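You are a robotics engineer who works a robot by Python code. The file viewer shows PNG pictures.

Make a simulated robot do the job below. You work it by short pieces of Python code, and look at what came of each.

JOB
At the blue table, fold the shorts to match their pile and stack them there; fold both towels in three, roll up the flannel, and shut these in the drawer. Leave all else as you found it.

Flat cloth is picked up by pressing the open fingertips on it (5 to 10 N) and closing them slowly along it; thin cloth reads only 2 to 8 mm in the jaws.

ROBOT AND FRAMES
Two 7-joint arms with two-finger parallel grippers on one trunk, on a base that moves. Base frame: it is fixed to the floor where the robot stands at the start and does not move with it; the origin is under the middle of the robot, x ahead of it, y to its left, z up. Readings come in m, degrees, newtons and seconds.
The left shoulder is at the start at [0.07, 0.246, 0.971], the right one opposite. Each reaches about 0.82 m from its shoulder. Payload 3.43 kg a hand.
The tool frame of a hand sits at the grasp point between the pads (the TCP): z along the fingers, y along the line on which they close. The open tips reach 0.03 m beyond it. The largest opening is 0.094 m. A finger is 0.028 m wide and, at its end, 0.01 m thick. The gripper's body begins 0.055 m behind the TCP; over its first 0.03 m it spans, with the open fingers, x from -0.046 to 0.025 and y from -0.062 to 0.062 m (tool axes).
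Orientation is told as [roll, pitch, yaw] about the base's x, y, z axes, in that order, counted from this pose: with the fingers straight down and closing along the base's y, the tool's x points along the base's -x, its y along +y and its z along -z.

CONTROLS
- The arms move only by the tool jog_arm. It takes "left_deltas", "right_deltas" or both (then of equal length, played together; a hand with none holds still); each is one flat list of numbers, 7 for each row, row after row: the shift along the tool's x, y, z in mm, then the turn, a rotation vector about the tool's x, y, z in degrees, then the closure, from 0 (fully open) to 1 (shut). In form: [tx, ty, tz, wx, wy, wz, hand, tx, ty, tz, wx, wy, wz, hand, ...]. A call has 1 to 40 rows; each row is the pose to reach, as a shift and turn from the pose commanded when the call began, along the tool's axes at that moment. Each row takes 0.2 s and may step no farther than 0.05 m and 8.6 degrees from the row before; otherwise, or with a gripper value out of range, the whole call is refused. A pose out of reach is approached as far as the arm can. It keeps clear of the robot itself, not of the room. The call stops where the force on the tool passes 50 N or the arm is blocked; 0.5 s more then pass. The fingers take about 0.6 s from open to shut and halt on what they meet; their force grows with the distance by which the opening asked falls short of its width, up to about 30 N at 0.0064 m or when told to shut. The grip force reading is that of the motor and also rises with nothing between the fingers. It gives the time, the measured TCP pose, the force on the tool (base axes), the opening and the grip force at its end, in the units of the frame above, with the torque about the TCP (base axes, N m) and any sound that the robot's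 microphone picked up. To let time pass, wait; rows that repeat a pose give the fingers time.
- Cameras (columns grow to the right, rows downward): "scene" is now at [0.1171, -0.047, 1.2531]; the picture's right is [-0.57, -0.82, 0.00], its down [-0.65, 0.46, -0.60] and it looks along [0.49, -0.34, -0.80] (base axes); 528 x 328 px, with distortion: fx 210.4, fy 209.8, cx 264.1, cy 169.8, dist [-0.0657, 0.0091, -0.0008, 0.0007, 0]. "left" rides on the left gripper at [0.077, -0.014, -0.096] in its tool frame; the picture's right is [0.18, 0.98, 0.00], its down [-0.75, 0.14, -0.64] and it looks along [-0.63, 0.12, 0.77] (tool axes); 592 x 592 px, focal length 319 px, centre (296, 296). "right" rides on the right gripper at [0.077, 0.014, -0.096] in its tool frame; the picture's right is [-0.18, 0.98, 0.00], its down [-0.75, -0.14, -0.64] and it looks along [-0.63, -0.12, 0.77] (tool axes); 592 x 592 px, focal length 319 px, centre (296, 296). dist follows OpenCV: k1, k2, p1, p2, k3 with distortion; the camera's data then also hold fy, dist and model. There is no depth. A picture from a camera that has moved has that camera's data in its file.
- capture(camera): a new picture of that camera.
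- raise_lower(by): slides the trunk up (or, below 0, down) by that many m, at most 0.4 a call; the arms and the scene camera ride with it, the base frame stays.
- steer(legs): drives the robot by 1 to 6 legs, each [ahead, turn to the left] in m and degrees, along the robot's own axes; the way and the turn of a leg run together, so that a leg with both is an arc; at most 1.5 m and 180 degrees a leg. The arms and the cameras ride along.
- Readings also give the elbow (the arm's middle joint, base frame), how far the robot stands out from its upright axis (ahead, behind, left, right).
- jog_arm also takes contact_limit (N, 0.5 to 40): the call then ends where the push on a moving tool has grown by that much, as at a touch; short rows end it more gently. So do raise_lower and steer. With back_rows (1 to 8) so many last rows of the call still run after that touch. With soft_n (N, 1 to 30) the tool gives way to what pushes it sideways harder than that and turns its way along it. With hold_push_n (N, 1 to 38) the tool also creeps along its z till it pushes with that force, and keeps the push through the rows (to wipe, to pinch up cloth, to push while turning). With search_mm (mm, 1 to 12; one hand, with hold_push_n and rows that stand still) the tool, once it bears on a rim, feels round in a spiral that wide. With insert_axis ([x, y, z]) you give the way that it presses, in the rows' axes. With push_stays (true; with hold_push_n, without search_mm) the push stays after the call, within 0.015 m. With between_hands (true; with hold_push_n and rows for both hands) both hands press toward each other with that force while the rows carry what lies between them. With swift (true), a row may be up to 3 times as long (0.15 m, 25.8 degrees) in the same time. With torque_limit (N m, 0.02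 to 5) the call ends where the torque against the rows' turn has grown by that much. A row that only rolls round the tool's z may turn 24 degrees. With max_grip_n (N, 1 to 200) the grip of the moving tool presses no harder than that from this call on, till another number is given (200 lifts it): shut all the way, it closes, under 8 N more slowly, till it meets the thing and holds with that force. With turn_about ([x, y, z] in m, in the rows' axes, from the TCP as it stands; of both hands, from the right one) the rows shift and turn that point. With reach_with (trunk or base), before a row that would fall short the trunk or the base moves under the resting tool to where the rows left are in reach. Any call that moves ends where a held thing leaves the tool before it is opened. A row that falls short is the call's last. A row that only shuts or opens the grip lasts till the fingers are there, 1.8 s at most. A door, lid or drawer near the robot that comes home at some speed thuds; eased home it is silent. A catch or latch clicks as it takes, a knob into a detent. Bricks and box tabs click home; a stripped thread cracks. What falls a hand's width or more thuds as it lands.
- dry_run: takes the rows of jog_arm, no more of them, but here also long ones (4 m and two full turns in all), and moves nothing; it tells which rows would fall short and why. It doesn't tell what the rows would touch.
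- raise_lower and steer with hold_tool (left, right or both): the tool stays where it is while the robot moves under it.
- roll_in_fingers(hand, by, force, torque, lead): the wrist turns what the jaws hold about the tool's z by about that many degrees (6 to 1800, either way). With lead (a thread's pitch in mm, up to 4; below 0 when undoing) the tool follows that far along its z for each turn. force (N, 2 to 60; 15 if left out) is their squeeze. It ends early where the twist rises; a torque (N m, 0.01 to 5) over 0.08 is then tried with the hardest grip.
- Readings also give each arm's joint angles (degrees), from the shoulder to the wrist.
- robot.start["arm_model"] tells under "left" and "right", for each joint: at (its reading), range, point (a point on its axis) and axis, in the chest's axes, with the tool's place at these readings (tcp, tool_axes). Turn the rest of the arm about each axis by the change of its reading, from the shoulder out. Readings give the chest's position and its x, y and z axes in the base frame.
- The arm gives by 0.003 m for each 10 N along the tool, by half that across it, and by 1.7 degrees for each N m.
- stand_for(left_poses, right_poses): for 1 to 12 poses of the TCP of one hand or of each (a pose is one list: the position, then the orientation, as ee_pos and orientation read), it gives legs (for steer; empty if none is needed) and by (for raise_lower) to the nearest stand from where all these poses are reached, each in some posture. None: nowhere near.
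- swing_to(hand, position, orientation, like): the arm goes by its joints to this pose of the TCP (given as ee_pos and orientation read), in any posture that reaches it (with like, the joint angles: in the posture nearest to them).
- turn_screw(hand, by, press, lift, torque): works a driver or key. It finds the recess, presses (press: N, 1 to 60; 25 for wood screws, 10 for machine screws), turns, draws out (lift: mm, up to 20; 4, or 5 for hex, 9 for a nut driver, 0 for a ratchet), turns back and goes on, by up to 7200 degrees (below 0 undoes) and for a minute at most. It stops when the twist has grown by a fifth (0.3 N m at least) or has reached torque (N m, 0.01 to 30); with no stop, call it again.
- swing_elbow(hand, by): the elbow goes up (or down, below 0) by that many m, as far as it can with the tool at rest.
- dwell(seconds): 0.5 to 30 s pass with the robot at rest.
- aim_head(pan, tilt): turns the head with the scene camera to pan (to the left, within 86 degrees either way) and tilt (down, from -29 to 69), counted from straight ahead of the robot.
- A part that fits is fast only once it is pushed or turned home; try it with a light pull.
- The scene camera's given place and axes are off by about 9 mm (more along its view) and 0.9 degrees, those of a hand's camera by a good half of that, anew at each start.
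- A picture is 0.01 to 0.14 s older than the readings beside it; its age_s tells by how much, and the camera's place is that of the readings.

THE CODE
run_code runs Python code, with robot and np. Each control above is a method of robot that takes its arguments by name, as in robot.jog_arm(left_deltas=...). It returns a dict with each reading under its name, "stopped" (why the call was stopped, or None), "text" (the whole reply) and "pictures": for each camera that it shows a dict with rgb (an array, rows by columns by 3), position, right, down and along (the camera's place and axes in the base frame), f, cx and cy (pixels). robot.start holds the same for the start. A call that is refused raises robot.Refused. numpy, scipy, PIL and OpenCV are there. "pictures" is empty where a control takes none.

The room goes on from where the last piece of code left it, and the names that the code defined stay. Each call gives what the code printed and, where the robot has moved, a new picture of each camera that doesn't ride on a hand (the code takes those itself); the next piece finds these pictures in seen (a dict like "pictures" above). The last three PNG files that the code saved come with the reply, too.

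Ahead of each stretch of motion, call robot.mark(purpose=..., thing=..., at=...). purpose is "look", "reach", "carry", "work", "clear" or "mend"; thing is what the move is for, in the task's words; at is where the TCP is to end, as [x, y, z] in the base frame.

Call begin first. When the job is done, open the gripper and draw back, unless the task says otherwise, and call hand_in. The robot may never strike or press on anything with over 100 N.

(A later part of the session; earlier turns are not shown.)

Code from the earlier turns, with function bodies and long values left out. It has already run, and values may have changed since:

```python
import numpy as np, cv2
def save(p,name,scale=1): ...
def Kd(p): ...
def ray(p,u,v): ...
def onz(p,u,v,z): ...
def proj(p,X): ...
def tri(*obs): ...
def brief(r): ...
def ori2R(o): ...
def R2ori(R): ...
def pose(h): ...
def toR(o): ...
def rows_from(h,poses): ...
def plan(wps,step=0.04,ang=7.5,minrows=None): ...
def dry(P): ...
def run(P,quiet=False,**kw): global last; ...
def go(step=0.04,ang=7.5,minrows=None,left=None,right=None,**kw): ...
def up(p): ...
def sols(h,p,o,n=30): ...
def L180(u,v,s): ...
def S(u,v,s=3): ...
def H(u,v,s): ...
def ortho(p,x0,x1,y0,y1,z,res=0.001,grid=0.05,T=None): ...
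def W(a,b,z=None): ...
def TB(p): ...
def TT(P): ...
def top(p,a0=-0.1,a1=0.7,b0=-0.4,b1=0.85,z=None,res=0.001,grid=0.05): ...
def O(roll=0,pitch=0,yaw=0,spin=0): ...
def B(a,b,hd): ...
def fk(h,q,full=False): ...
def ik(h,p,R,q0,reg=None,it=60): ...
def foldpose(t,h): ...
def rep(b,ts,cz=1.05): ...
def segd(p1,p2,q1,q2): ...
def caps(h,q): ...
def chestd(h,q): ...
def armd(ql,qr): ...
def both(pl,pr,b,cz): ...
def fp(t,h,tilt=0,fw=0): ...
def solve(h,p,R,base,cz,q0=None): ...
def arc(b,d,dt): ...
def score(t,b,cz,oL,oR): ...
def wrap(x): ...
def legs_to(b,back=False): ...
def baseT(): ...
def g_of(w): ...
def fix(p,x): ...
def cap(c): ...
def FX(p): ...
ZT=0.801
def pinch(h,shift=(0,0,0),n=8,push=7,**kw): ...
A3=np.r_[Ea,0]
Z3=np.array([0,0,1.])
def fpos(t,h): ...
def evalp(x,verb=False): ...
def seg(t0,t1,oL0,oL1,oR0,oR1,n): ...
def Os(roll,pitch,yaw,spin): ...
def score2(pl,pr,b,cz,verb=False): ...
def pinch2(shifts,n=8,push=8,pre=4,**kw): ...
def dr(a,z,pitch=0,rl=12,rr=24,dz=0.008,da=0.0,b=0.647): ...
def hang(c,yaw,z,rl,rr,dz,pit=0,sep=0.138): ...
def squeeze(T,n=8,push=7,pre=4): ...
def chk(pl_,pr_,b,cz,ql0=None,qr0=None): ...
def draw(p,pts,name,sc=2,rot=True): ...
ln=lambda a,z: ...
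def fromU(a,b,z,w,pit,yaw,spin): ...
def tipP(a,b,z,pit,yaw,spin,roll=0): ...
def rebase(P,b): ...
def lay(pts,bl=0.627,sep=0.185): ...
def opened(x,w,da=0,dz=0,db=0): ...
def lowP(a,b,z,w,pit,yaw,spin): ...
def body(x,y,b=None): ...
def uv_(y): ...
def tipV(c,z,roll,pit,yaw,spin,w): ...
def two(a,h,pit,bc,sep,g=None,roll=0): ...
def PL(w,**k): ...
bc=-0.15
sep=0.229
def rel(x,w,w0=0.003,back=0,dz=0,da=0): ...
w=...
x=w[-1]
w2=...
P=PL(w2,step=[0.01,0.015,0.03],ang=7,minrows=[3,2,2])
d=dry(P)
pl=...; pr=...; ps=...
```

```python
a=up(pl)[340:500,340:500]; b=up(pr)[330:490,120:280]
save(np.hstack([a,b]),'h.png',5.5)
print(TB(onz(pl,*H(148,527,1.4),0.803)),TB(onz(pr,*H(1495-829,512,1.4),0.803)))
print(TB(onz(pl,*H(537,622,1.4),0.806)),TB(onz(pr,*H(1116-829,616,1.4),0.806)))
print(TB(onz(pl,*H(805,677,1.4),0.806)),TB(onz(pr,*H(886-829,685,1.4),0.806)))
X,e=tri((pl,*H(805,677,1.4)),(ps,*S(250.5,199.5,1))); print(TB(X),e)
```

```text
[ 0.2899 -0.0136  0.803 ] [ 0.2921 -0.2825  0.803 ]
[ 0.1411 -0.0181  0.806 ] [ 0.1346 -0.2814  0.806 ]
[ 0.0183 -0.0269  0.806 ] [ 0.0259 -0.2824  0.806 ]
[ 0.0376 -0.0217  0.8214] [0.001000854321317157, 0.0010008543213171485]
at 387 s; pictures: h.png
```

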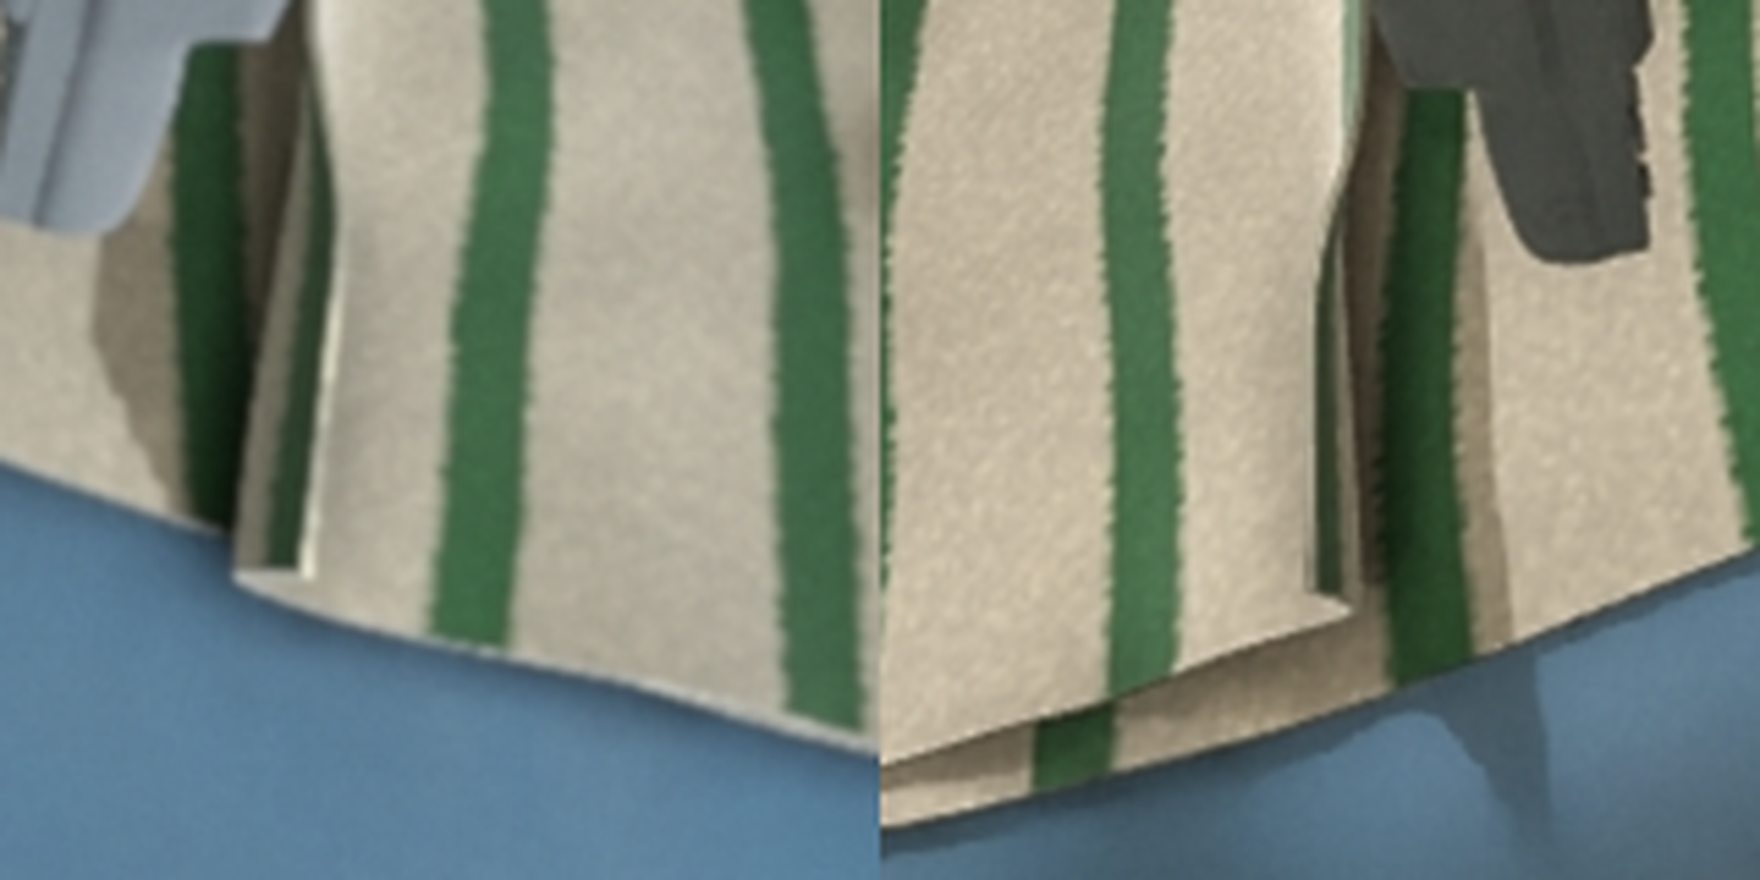

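```python
bc=-0.148; sep=0.236
w=[two(0.265,0.035,6,bc,sep,g_of(0.046)),two(0.28,0.018,3,bc,sep),two(0.28,0.004,3,bc,sep)]
P=PL(w,step=[0.03,0.015,0.008]); 
wf=[two(a,h,p,bc,0.232,1.0) for a,h,p in [(0.254,0.015,3),(0.235,0.055,0),(0.19,0.087,-10),(0.145,0.089,-20),(0.105,0.072,-30),(0.076,0.043,-38),(0.062,0.019,-42)]]
Pall=PL(w+wf,step=0.025,ang=7); d=dry(Pall); print(len(Pall['left']),d['text'][:400])
d=dry(P); print(d['text'][:300])
if 'short' not in d['text']:
    r=run(P,quiet=True); print(r['left_contact_force'],r['right_contact_force'])
    r=squeeze({'left':(W(0.28-0.018,bc+sep/2,0.83),None),'right':(W(0.28-0.018,bc-sep/2,0.83),None)},n=7,push=6,pre=3)
    brief(r)
    pl=cap('left'); pr=cap('right')
    save(np.hstack([up(pl),up(pr)]),'h.png',1.4)
```

```text
DRY 21 rows: right hand would fall short: row 19, 20, 21 (row 19: joint 4 at its end (1 is at the shoulder); short by 0.015 m and 3.0 degrees; the last pose is in reach with the trunk moved by 0.05 m; with reach_with the robot looks for a place from which the rows are in reach)
21 right hand would fall short: row 19, 20, 21 (row 19: joint 4 at its end (1 is at the shoulder); short by 0.015 m and 3.0 degrees; the last pose is in reach with the trunk moved by 0.05 m; with reach_with the robot looks for a place from which the rows are in reach)
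DRY 6 rows: every row is in reach
every row is in reach
[-0.7, 0.0, 0.1] [-0.4, 0.4, 0.8]
squeeze None [('left', array([ 0.2613, -0.0301,  0.8318]), 0.0027, 30.2), ('right', array([ 0.2614, -0.2653,  0.8317]), 0.0024, 30.5)]
stopped None; time_s 391.2; 
left [0.7482, -0.3901, 0.8318] [-2.7, 0.0, -94.3] F [0.8, 0.0, 4.9] open 0.0027 grip 30.2 q [78.8, 4.4, 84.8, 49.0, -63.6, -95.9, -16.0]
right [0.7303, -0.6246, 0.8317] [2.5, 0.0, 85.6] F [1.6, -0.2, 6.2] open 0.0024 grip 30.5 q [94.3, 28.5, 59.0, 68.4, -50.6, -79.2, -32.6]
base [0.1506, -0.3751, -4.1] chest [0.1518, -0.3739, 1.1513] out [0.66, 0.27, 0.31, 0.44] head [0.0, 60.0]
EXTRA ['left_mean force: [1.22, 0.03, 6.12]', 'right_mean force: [2.07, -0.26, 6.06]', "left joints allow a turn about the tool's z of: [160.0, -200.0]", "right joints allow a turn about the tool's z of: [250.0, -150.0]"]
at 391 s; pictures: scene, h.png
```

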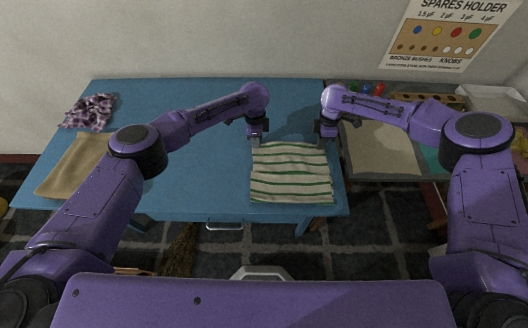

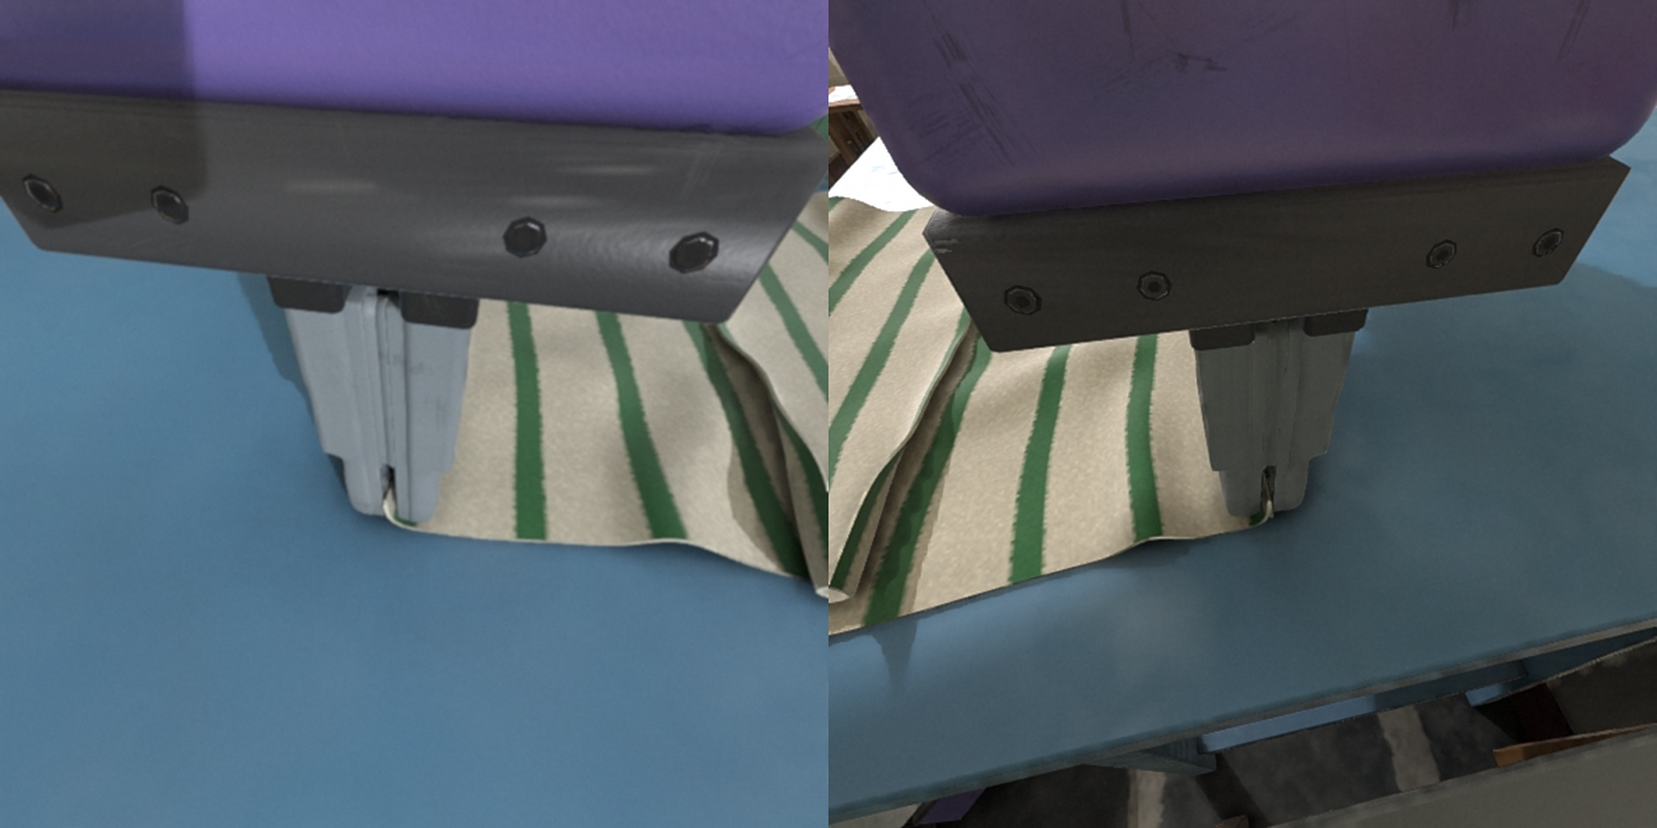

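```python
robot.mark(purpose='work',thing='green-striped towel (second fold)',at=[float(x) for x in W(0.047,bc,0.845)])
for pf in (-36,-32,-28,-24):
    wf=[two(a,h,p,bc,0.233,1.0) for a,h,p in [(0.256,0.015,3),(0.237,0.055,0),(0.192,0.088,-8),(0.146,0.09,pf*0.5),(0.105,0.072,pf*0.75),(0.077,0.043,pf*0.92),(0.063,0.019,pf)]]
    x=wf[-1]
    w2=[(rel(x[0],0.03),rel(x[1],0.03)),two(0.04,0.036,pf*0.7,bc,0.233,g_of(0.035)),two(0.04,0.07,pf*0.4,bc,0.233,g_of(0.04))]
    d=dry(PL(wf+w2,step=0.022,ang=7)); print(pf,d['text'][:200])
    if 'short' not in d['text']: break
if 'short' not in d['text']:
    run(PL(wf,step=0.022,ang=7))
    pl=cap('left'); pr=cap('right'); ps=cap('scene')
    save(np.hstack([up(pl),up(pr)]),'h.png',1.4)
    save(np.hstack([top(p,-0.1,0.4,-0.35,0.05,z=0.81,res=0.0007) for p in (ps,pl,pr)]),'t.png',1)
```

```text
DRY 22 rows: right hand would fall short: row 19, 20, 21 (row 19: joint 4 at its end (1 is at the shoulder); short by 0.008 m and 2.0 degrees; another posture of the arm reaches the last pose; with reach_with the robot looks for a place from which the rows are in reach)
-36 right hand would fall short: row 19, 20, 21 (row 19: joint 4 at its end (1 is at the shoulder); short by 0.008 m and 2.0 degrees; another posture of the arm reaches the last pose; with reach_with the 
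DRY 22 rows: right hand would fall short: row 20 (row 20: joint 4 at its end (1 is at the shoulder); short by 0.008 m and 2.0 degrees; another posture of the arm reaches the last pose; with reach_with the robot looks for a place from which the rows are in reach)
-32 right hand would fall short: row 20 (row 20: joint 4 at its end (1 is at the shoulder); short by 0.008 m and 2.0 degrees; another posture of the arm reaches the last pose; with reach_with the robot lo
DRY 22 rows: every row is in reach
-28 every row is in reach
stopped None; time_s 395.2; 
left [0.5367, -0.375, 0.8455] [27.7, -0.1, -94.3] F [0.0, 3.1, 0.6] open 0.0027 grip 30.1 q [86.9, 24.1, 66.7, 125.0, -105.2, -96.1, 49.9]
right [0.5181, -0.6085, 0.8451] [-27.5, -0.2, 85.6] F [0.6, -1.3, 0.6] open 0.0024 grip 29.8 q [107.1, 62.0, 40.7, 141.4, -123.6, -73.4, 26.8]
base [0.1506, -0.3751, -4.1] chest [0.1528, -0.3744, 1.1526] out [0.41, 0.27, 0.41, 0.57] head [0.0, 60.0]
EXTRA ["left joints allow a turn about the tool's z of: [230.0, -130.0]", "right joints allow a turn about the tool's z of: [150.0, -270.0]"]
at 396 s; pictures: scene, h.png, t.png
```

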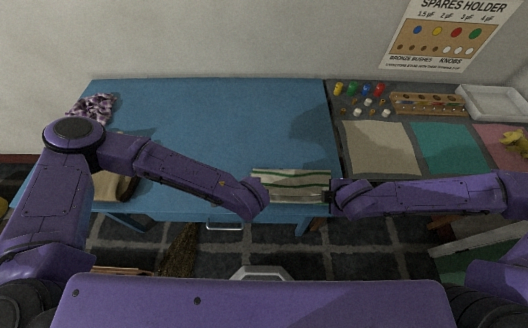

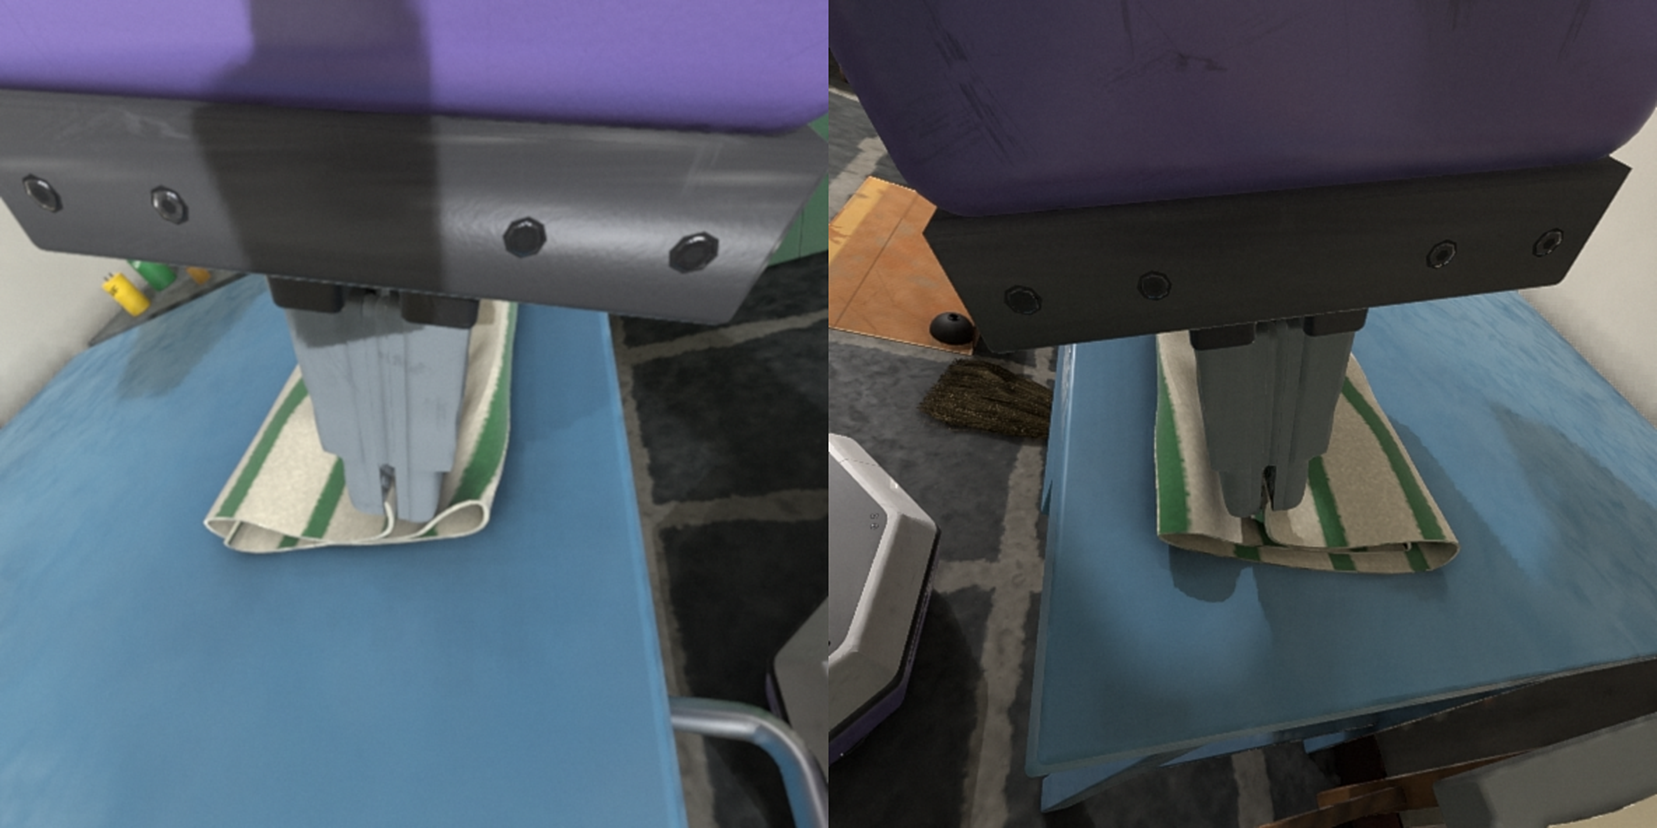

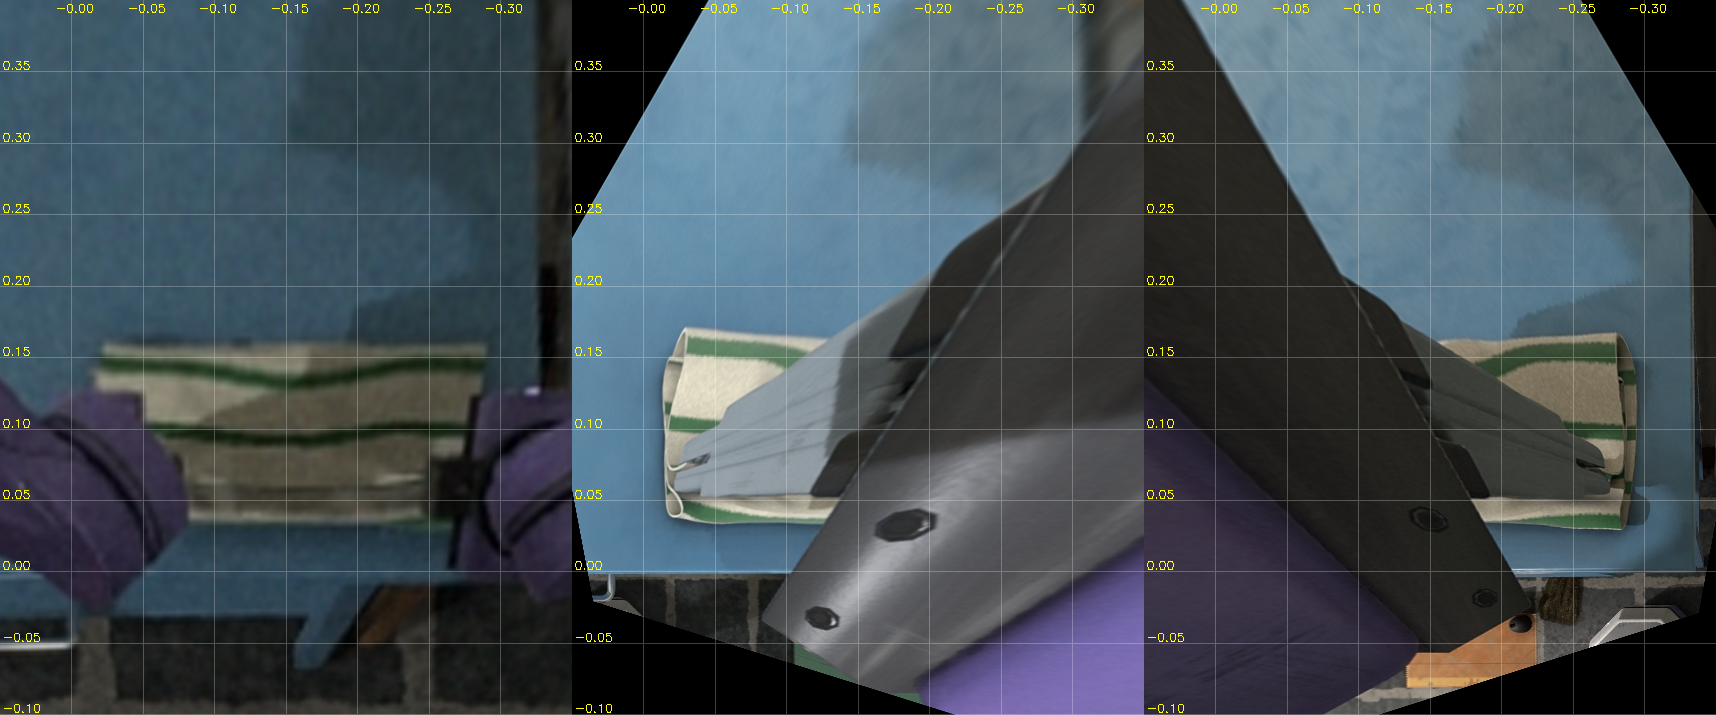

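```python
robot.mark(purpose='clear',thing='green-striped towel',at=[float(x) for x in W(0.02,bc,0.92)])
x=wf[-1]
w2=[(rel(x[0],0.028),rel(x[1],0.028)),two(0.05,0.027,-18,bc,0.233,g_of(0.03)),two(0.016,0.026,-6,bc,0.233,g_of(0.03)),two(0.02,0.09,0,bc,0.233,g_of(0.046))]
P=PL(w2,step=[0.01,0.015,0.015,0.03],ang=7,minrows=[2,2,2,2]); d=dry(P); print(d['text'][:300])
if 'short' not in d['text']:
    run(P)
    pl=cap('left'); pr=cap('right'); ps=cap('scene')
    save(np.hstack([up(pl),up(pr)]),'h.png',1.4)
    save(np.hstack([top(p,-0.1,0.4,-0.35,0.05,z=0.81,res=0.0007) for p in (ps,pl,pr)]),'t.png',1)
```

```text
DRY 9 rows: every row is in reach
every row is in reach
stopped None; time_s 397.9; 
left [0.5075, -0.3734, 0.9211] [0.1, 0.1, -94.6] F [-0.6, 0.5, -0.2] open 0.0456 grip 0.1 q [94.5, 28.1, 79.1, 121.0, -61.9, -96.5, 31.4]
right [0.4895, -0.6053, 0.9216] [0.0, 0.0, 85.6] F [0.3, -0.8, 0.3] open 0.0462 grip 0.0 q [124.6, 61.2, 46.4, 136.8, -63.9, -83.0, 3.2]
base [0.1506, -0.3751, -4.1] chest [0.1528, -0.3743, 1.1516] out [0.41, 0.27, 0.42, 0.56] head [0.0, 60.0]
EXTRA ["left joints allow a turn about the tool's z of: [230.0, -210.0]", "right joints allow a turn about the tool's z of: [270.0, -180.0]"]
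at 398 s; pictures: scene, h.png, t.png
```

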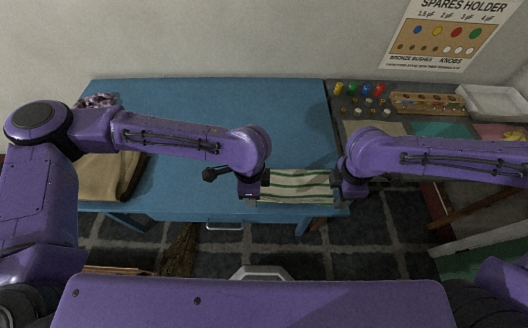

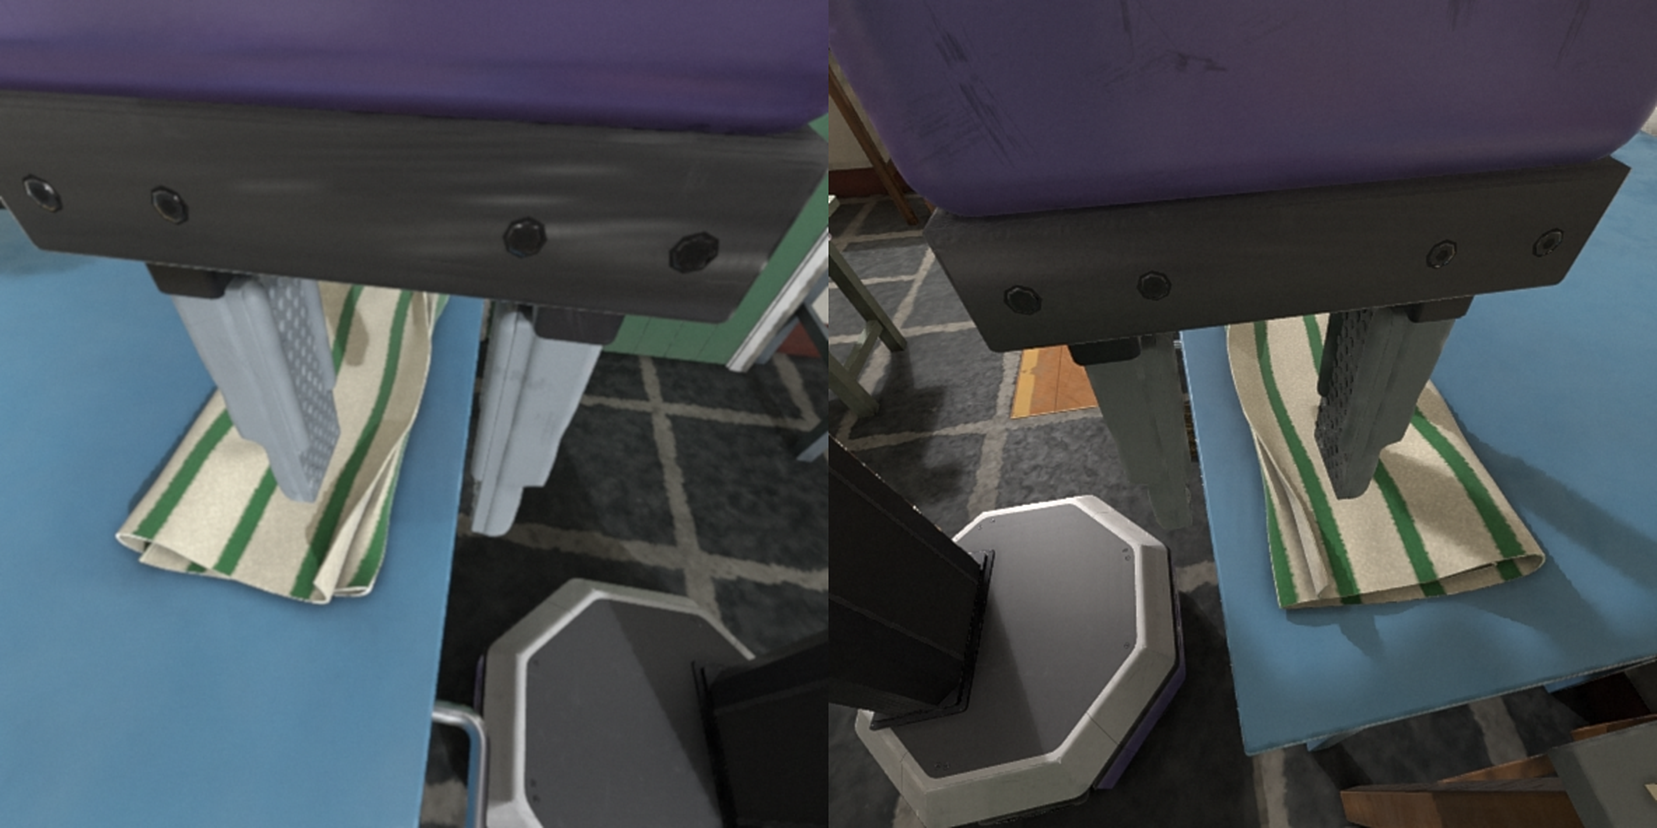

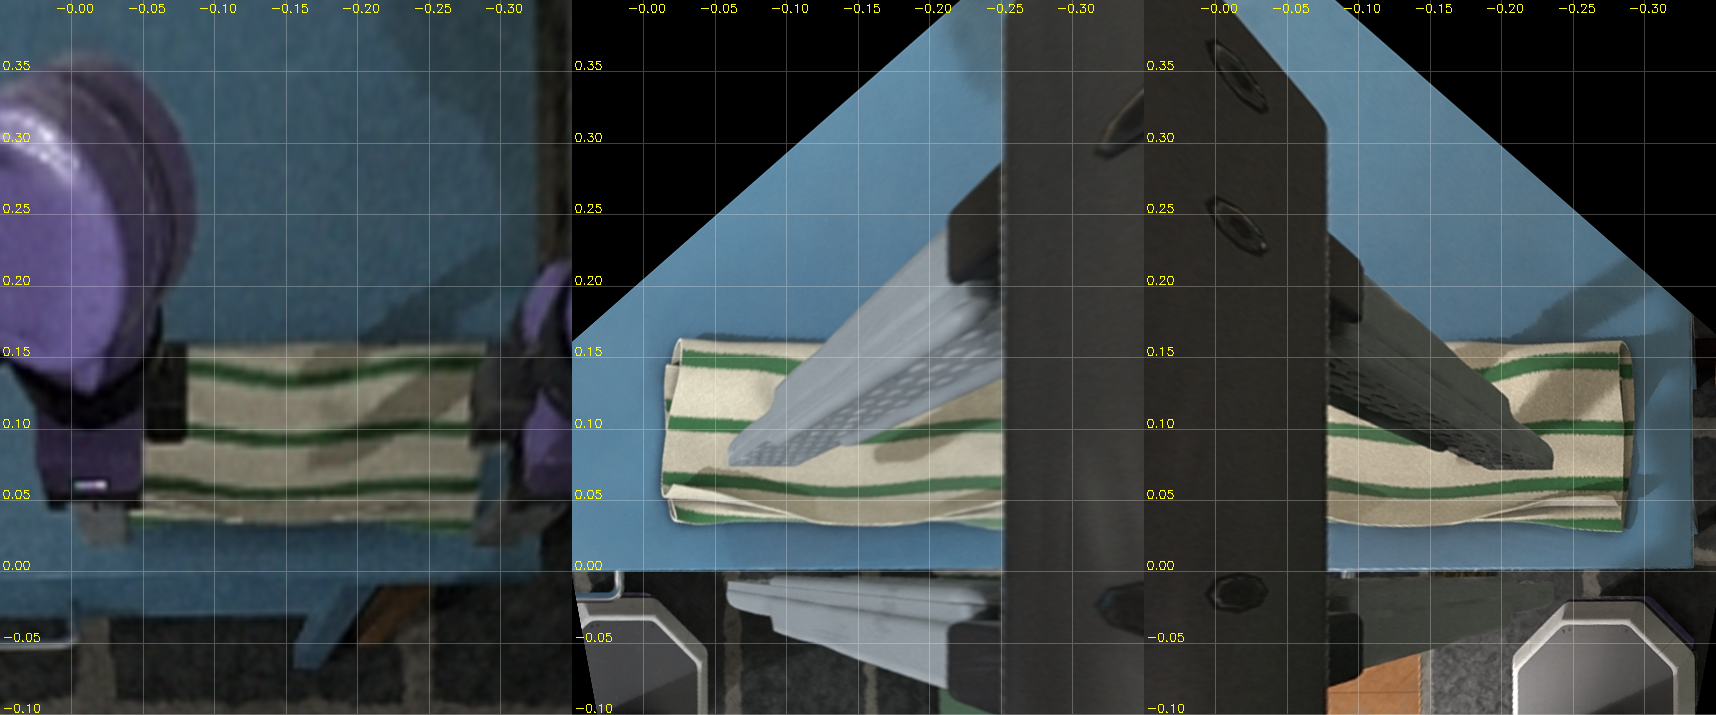

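```python
robot.mark(purpose='reach',thing='purple towel (corner)',at=[float(x) for x in W(0.335,0.62,0.835)])
P=plan({'left':[(W(*body(0.44,0.20),0.98),O(0,0,0,-90),None),(W(*body(0.50,0.42),0.99),O(5,-5,-10,-90),None)],
        'right':[(W(*body(0.42,-0.18),0.96),O(0,0,0,90),None),(W(*body(0.46,-0.10),0.97),O(0,0,0,90),None)]},step=0.045)
d=dry(P); print(d['text'][:300])
if 'short' not in d['text']:
    run(P,quiet=True)
    last=robot.steer(legs=legs_to(B(-0.153,0.035,6))); brief(last); print(baseT())
    P=plan({'left':[(W(0.335,0.60,0.93),O(3,-3,-18,-90),None)]},step=0.04); d=dry(P); print(d['text'][:300])
    if 'short' not in d['text']: run(P)
    pl=cap('left'); ps=cap('scene')
    save(up(pl),'h.png',2)
    save(np.hstack([top(p,0.25,0.62,0.5,0.87,z=0.805,res=0.0005) for p in (ps,pl)]),'t.png',1)
```

```text
DRY 11 rows: every row is in reach
every row is in reach
stopped None; time_s 405.4; 
left [0.8286, 0.143, 0.9902] [4.9, 5.0, -98.0] F [-0.3, 0.6, -0.3] open 0.0456 grip 0.1 q [98.2, 77.0, 84.9, 102.2, -59.1, -108.0, -40.3]
right [0.8046, -0.3784, 0.9692] [0.0, 0.2, 91.5] F [0.6, 0.0, 0.5] open 0.0462 grip 0.0 q [119.6, 31.9, 58.6, 108.4, -46.1, -82.6, -0.2]
base [0.3441, -0.2899, 1.7] chest [0.344, -0.2915, 1.1525] out [0.54, 0.27, 0.59, 0.45] head [0.0, 60.0]
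[-0.1493  0.0388  6.1   ]
DRY 3 rows: every row is in reach
every row is in reach
stopped None; time_s 406.6; 
left [0.8701, 0.2331, 0.9301] [2.8, 2.9, -112.1] F [-0.2, 0.2, -0.2] open 0.0456 grip 0.0 q [91.4, 70.4, 82.7, 76.7, -60.6, -97.0, -78.0]
right [0.8049, -0.3781, 0.9692] [0.0, 0.2, 91.5] F [0.4, -0.4, -0.7] open 0.0462 grip 0.0 q [119.6, 31.9, 58.6, 108.4, -46.1, -82.5, -0.2]
base [0.3441, -0.2899, 1.7] chest [0.3441, -0.2908, 1.1525] out [0.59, 0.27, 0.61, 0.45] head [0.0, 60.0]
EXTRA ["left joints allow a turn about the tool's z of: [90.0, -250.0]"]
at 407 s; pictures: scene, h.png, t.png
```

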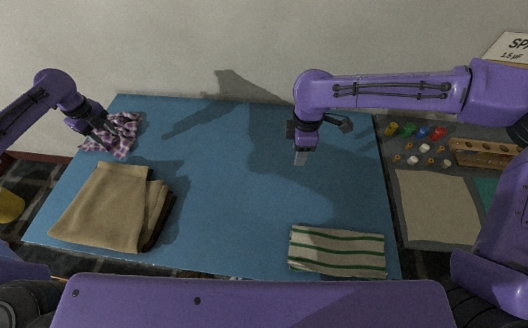

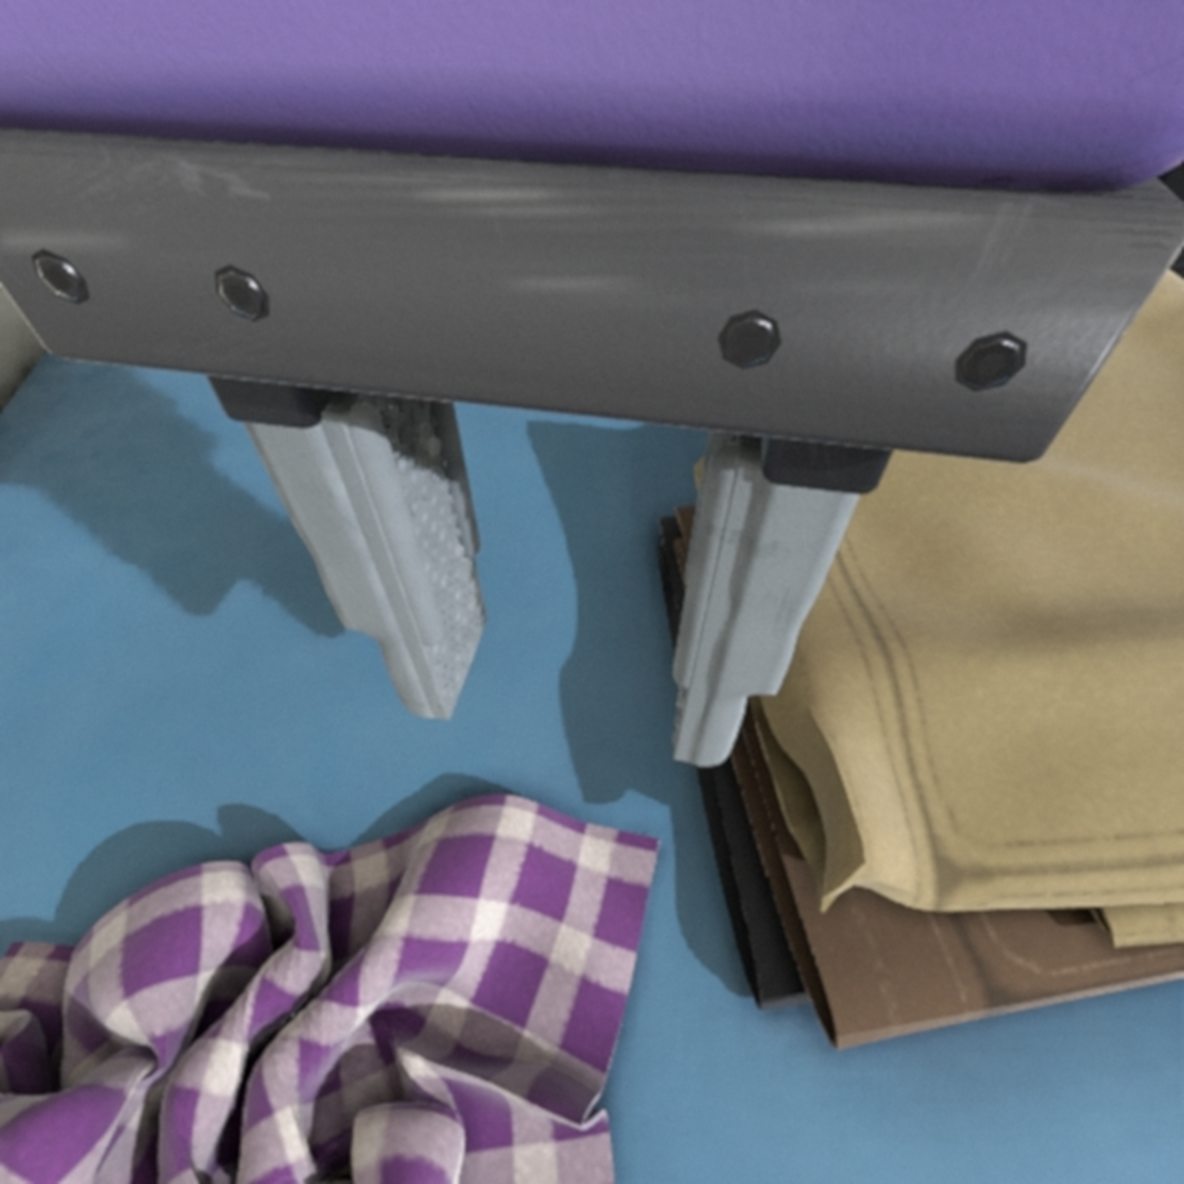

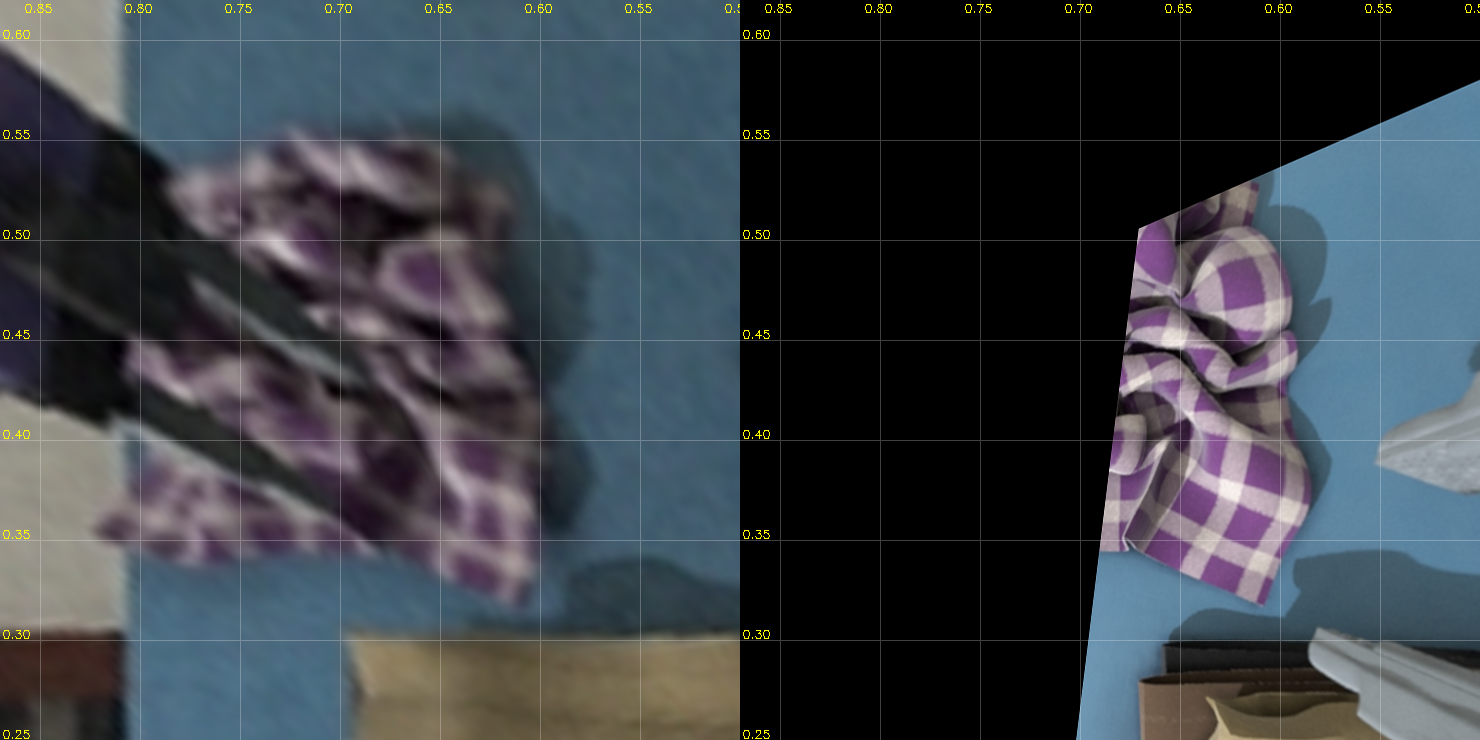

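```python
yL=-26; e=np.array([0.325,0.623]); cL=e+uv_(yL)*(0.021-0.006)
P=plan({'left':[tipV(cL+[0.004,0],0.85,0,-3,yL,-90,0.042),tipV(cL,0.82,0,-3,yL,-90,0.042),tipV(cL,0.805,0,-3,yL,-90,0.042)]},step=[0.03,0.015,0.008])
d=dry(P); print(d['text'][:300])
if 'short' not in d['text']:
    r=run(P,quiet=True); print(r['left_contact_force'])
    pl0=cap('left')
    r=squeeze({'left':(W(*(cL+uv_(yL)*0.016),0.83),None)},n=6,push=6,pre=3)
    pl=cap('left')
    save(np.hstack([up(pl0),up(pl)]),'h.png',1.4)
```

```text
DRY 7 rows: every row is in reach
every row is in reach
[-0.6, 0.8, -0.1]
squeeze None [('left', array([0.3526, 0.6086, 0.8315]), 0.0024, 30.0)]
at 411 s; pictures: scene, h.png
```

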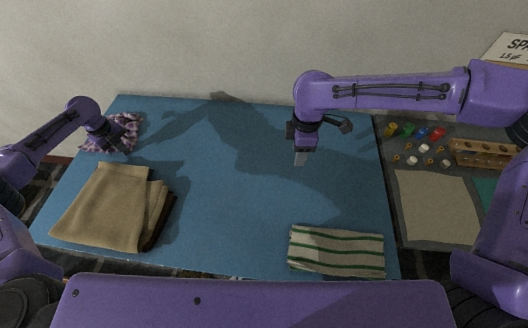

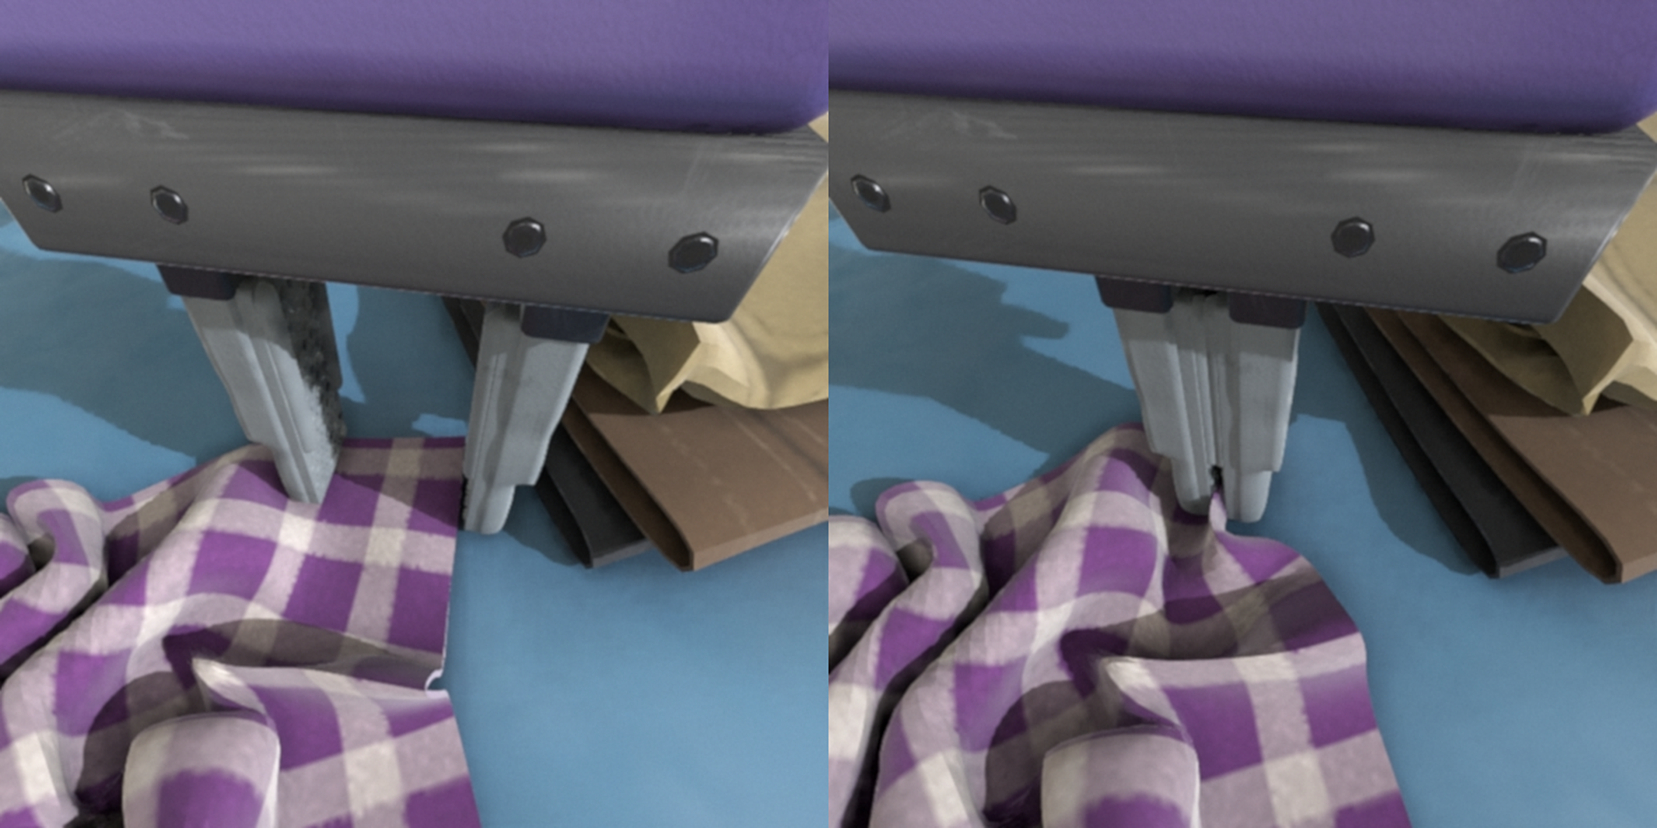

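```python
robot.mark(purpose='carry',thing='purple towel (to mid table)',at=[float(x) for x in W(0.41,0.13,0.845)])
def tv(a,b,h,yaw,spin,w=None,pit=0,roll=0):
    R=O(roll,pit,yaw,spin); return (W(a,b,ZT+h)-0.03*R[:,2],R,None if w is None else g_of(w))
P=plan({'left':[tv(0.356,0.585,0.018,-18,-90,pit=-3),tv(0.375,0.45,0.022,-5,-90,pit=-3),tv(0.40,0.29,0.022,0,-90,pit=-3),tv(0.41,0.15,0.018,0,-90,pit=-3)],
        'right':[tv(0.32,-0.02,0.135,0,90),tv(0.34,-0.04,0.12,0,90),tv(0.36,-0.06,0.10,0,90),tv(0.38,-0.08,0.08,0,90)]},step=[0.02,0.035,0.035,0.035])
d=dry(P); print(d['text'][:300])
if 'short' not in d['text']:
    r=run(P)
    pl=cap('left'); pr=cap('right'); ps=cap('scene')
    save(np.hstack([up(pl),up(pr)]),'h.png',1.4)
    save(ps,'s.png',3)
```

```text
DRY 16 rows: every row is in reach
every row is in reach
stopped None; time_s 414.8; 
left [0.9082, -0.2211, 0.8479] [2.8, -0.6, -94.5] F [-1.0, 0.4, -0.4] open 0.0024 grip 29.8 q [85.7, 17.8, 76.7, 73.6, -66.6, -86.3, -14.3]
right [0.8631, -0.4481, 0.9109] [0.1, 0.2, 85.7] F [0.5, -0.4, 0.5] open 0.0462 grip 0.0 q [111.4, 37.2, 54.6, 98.4, -52.9, -78.9, -8.7]
base [0.3441, -0.2899, 1.7] chest [0.3438, -0.2904, 1.1534] out [0.61, 0.27, 0.38, 0.48] head [0.0, 60.0]
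EXTRA ["left joints allow a turn about the tool's z of: [160.0, -230.0]", "right joints allow a turn about the tool's z of: [240.0, -170.0]"]
at 415 s; pictures: scene, h.png, s.png
```

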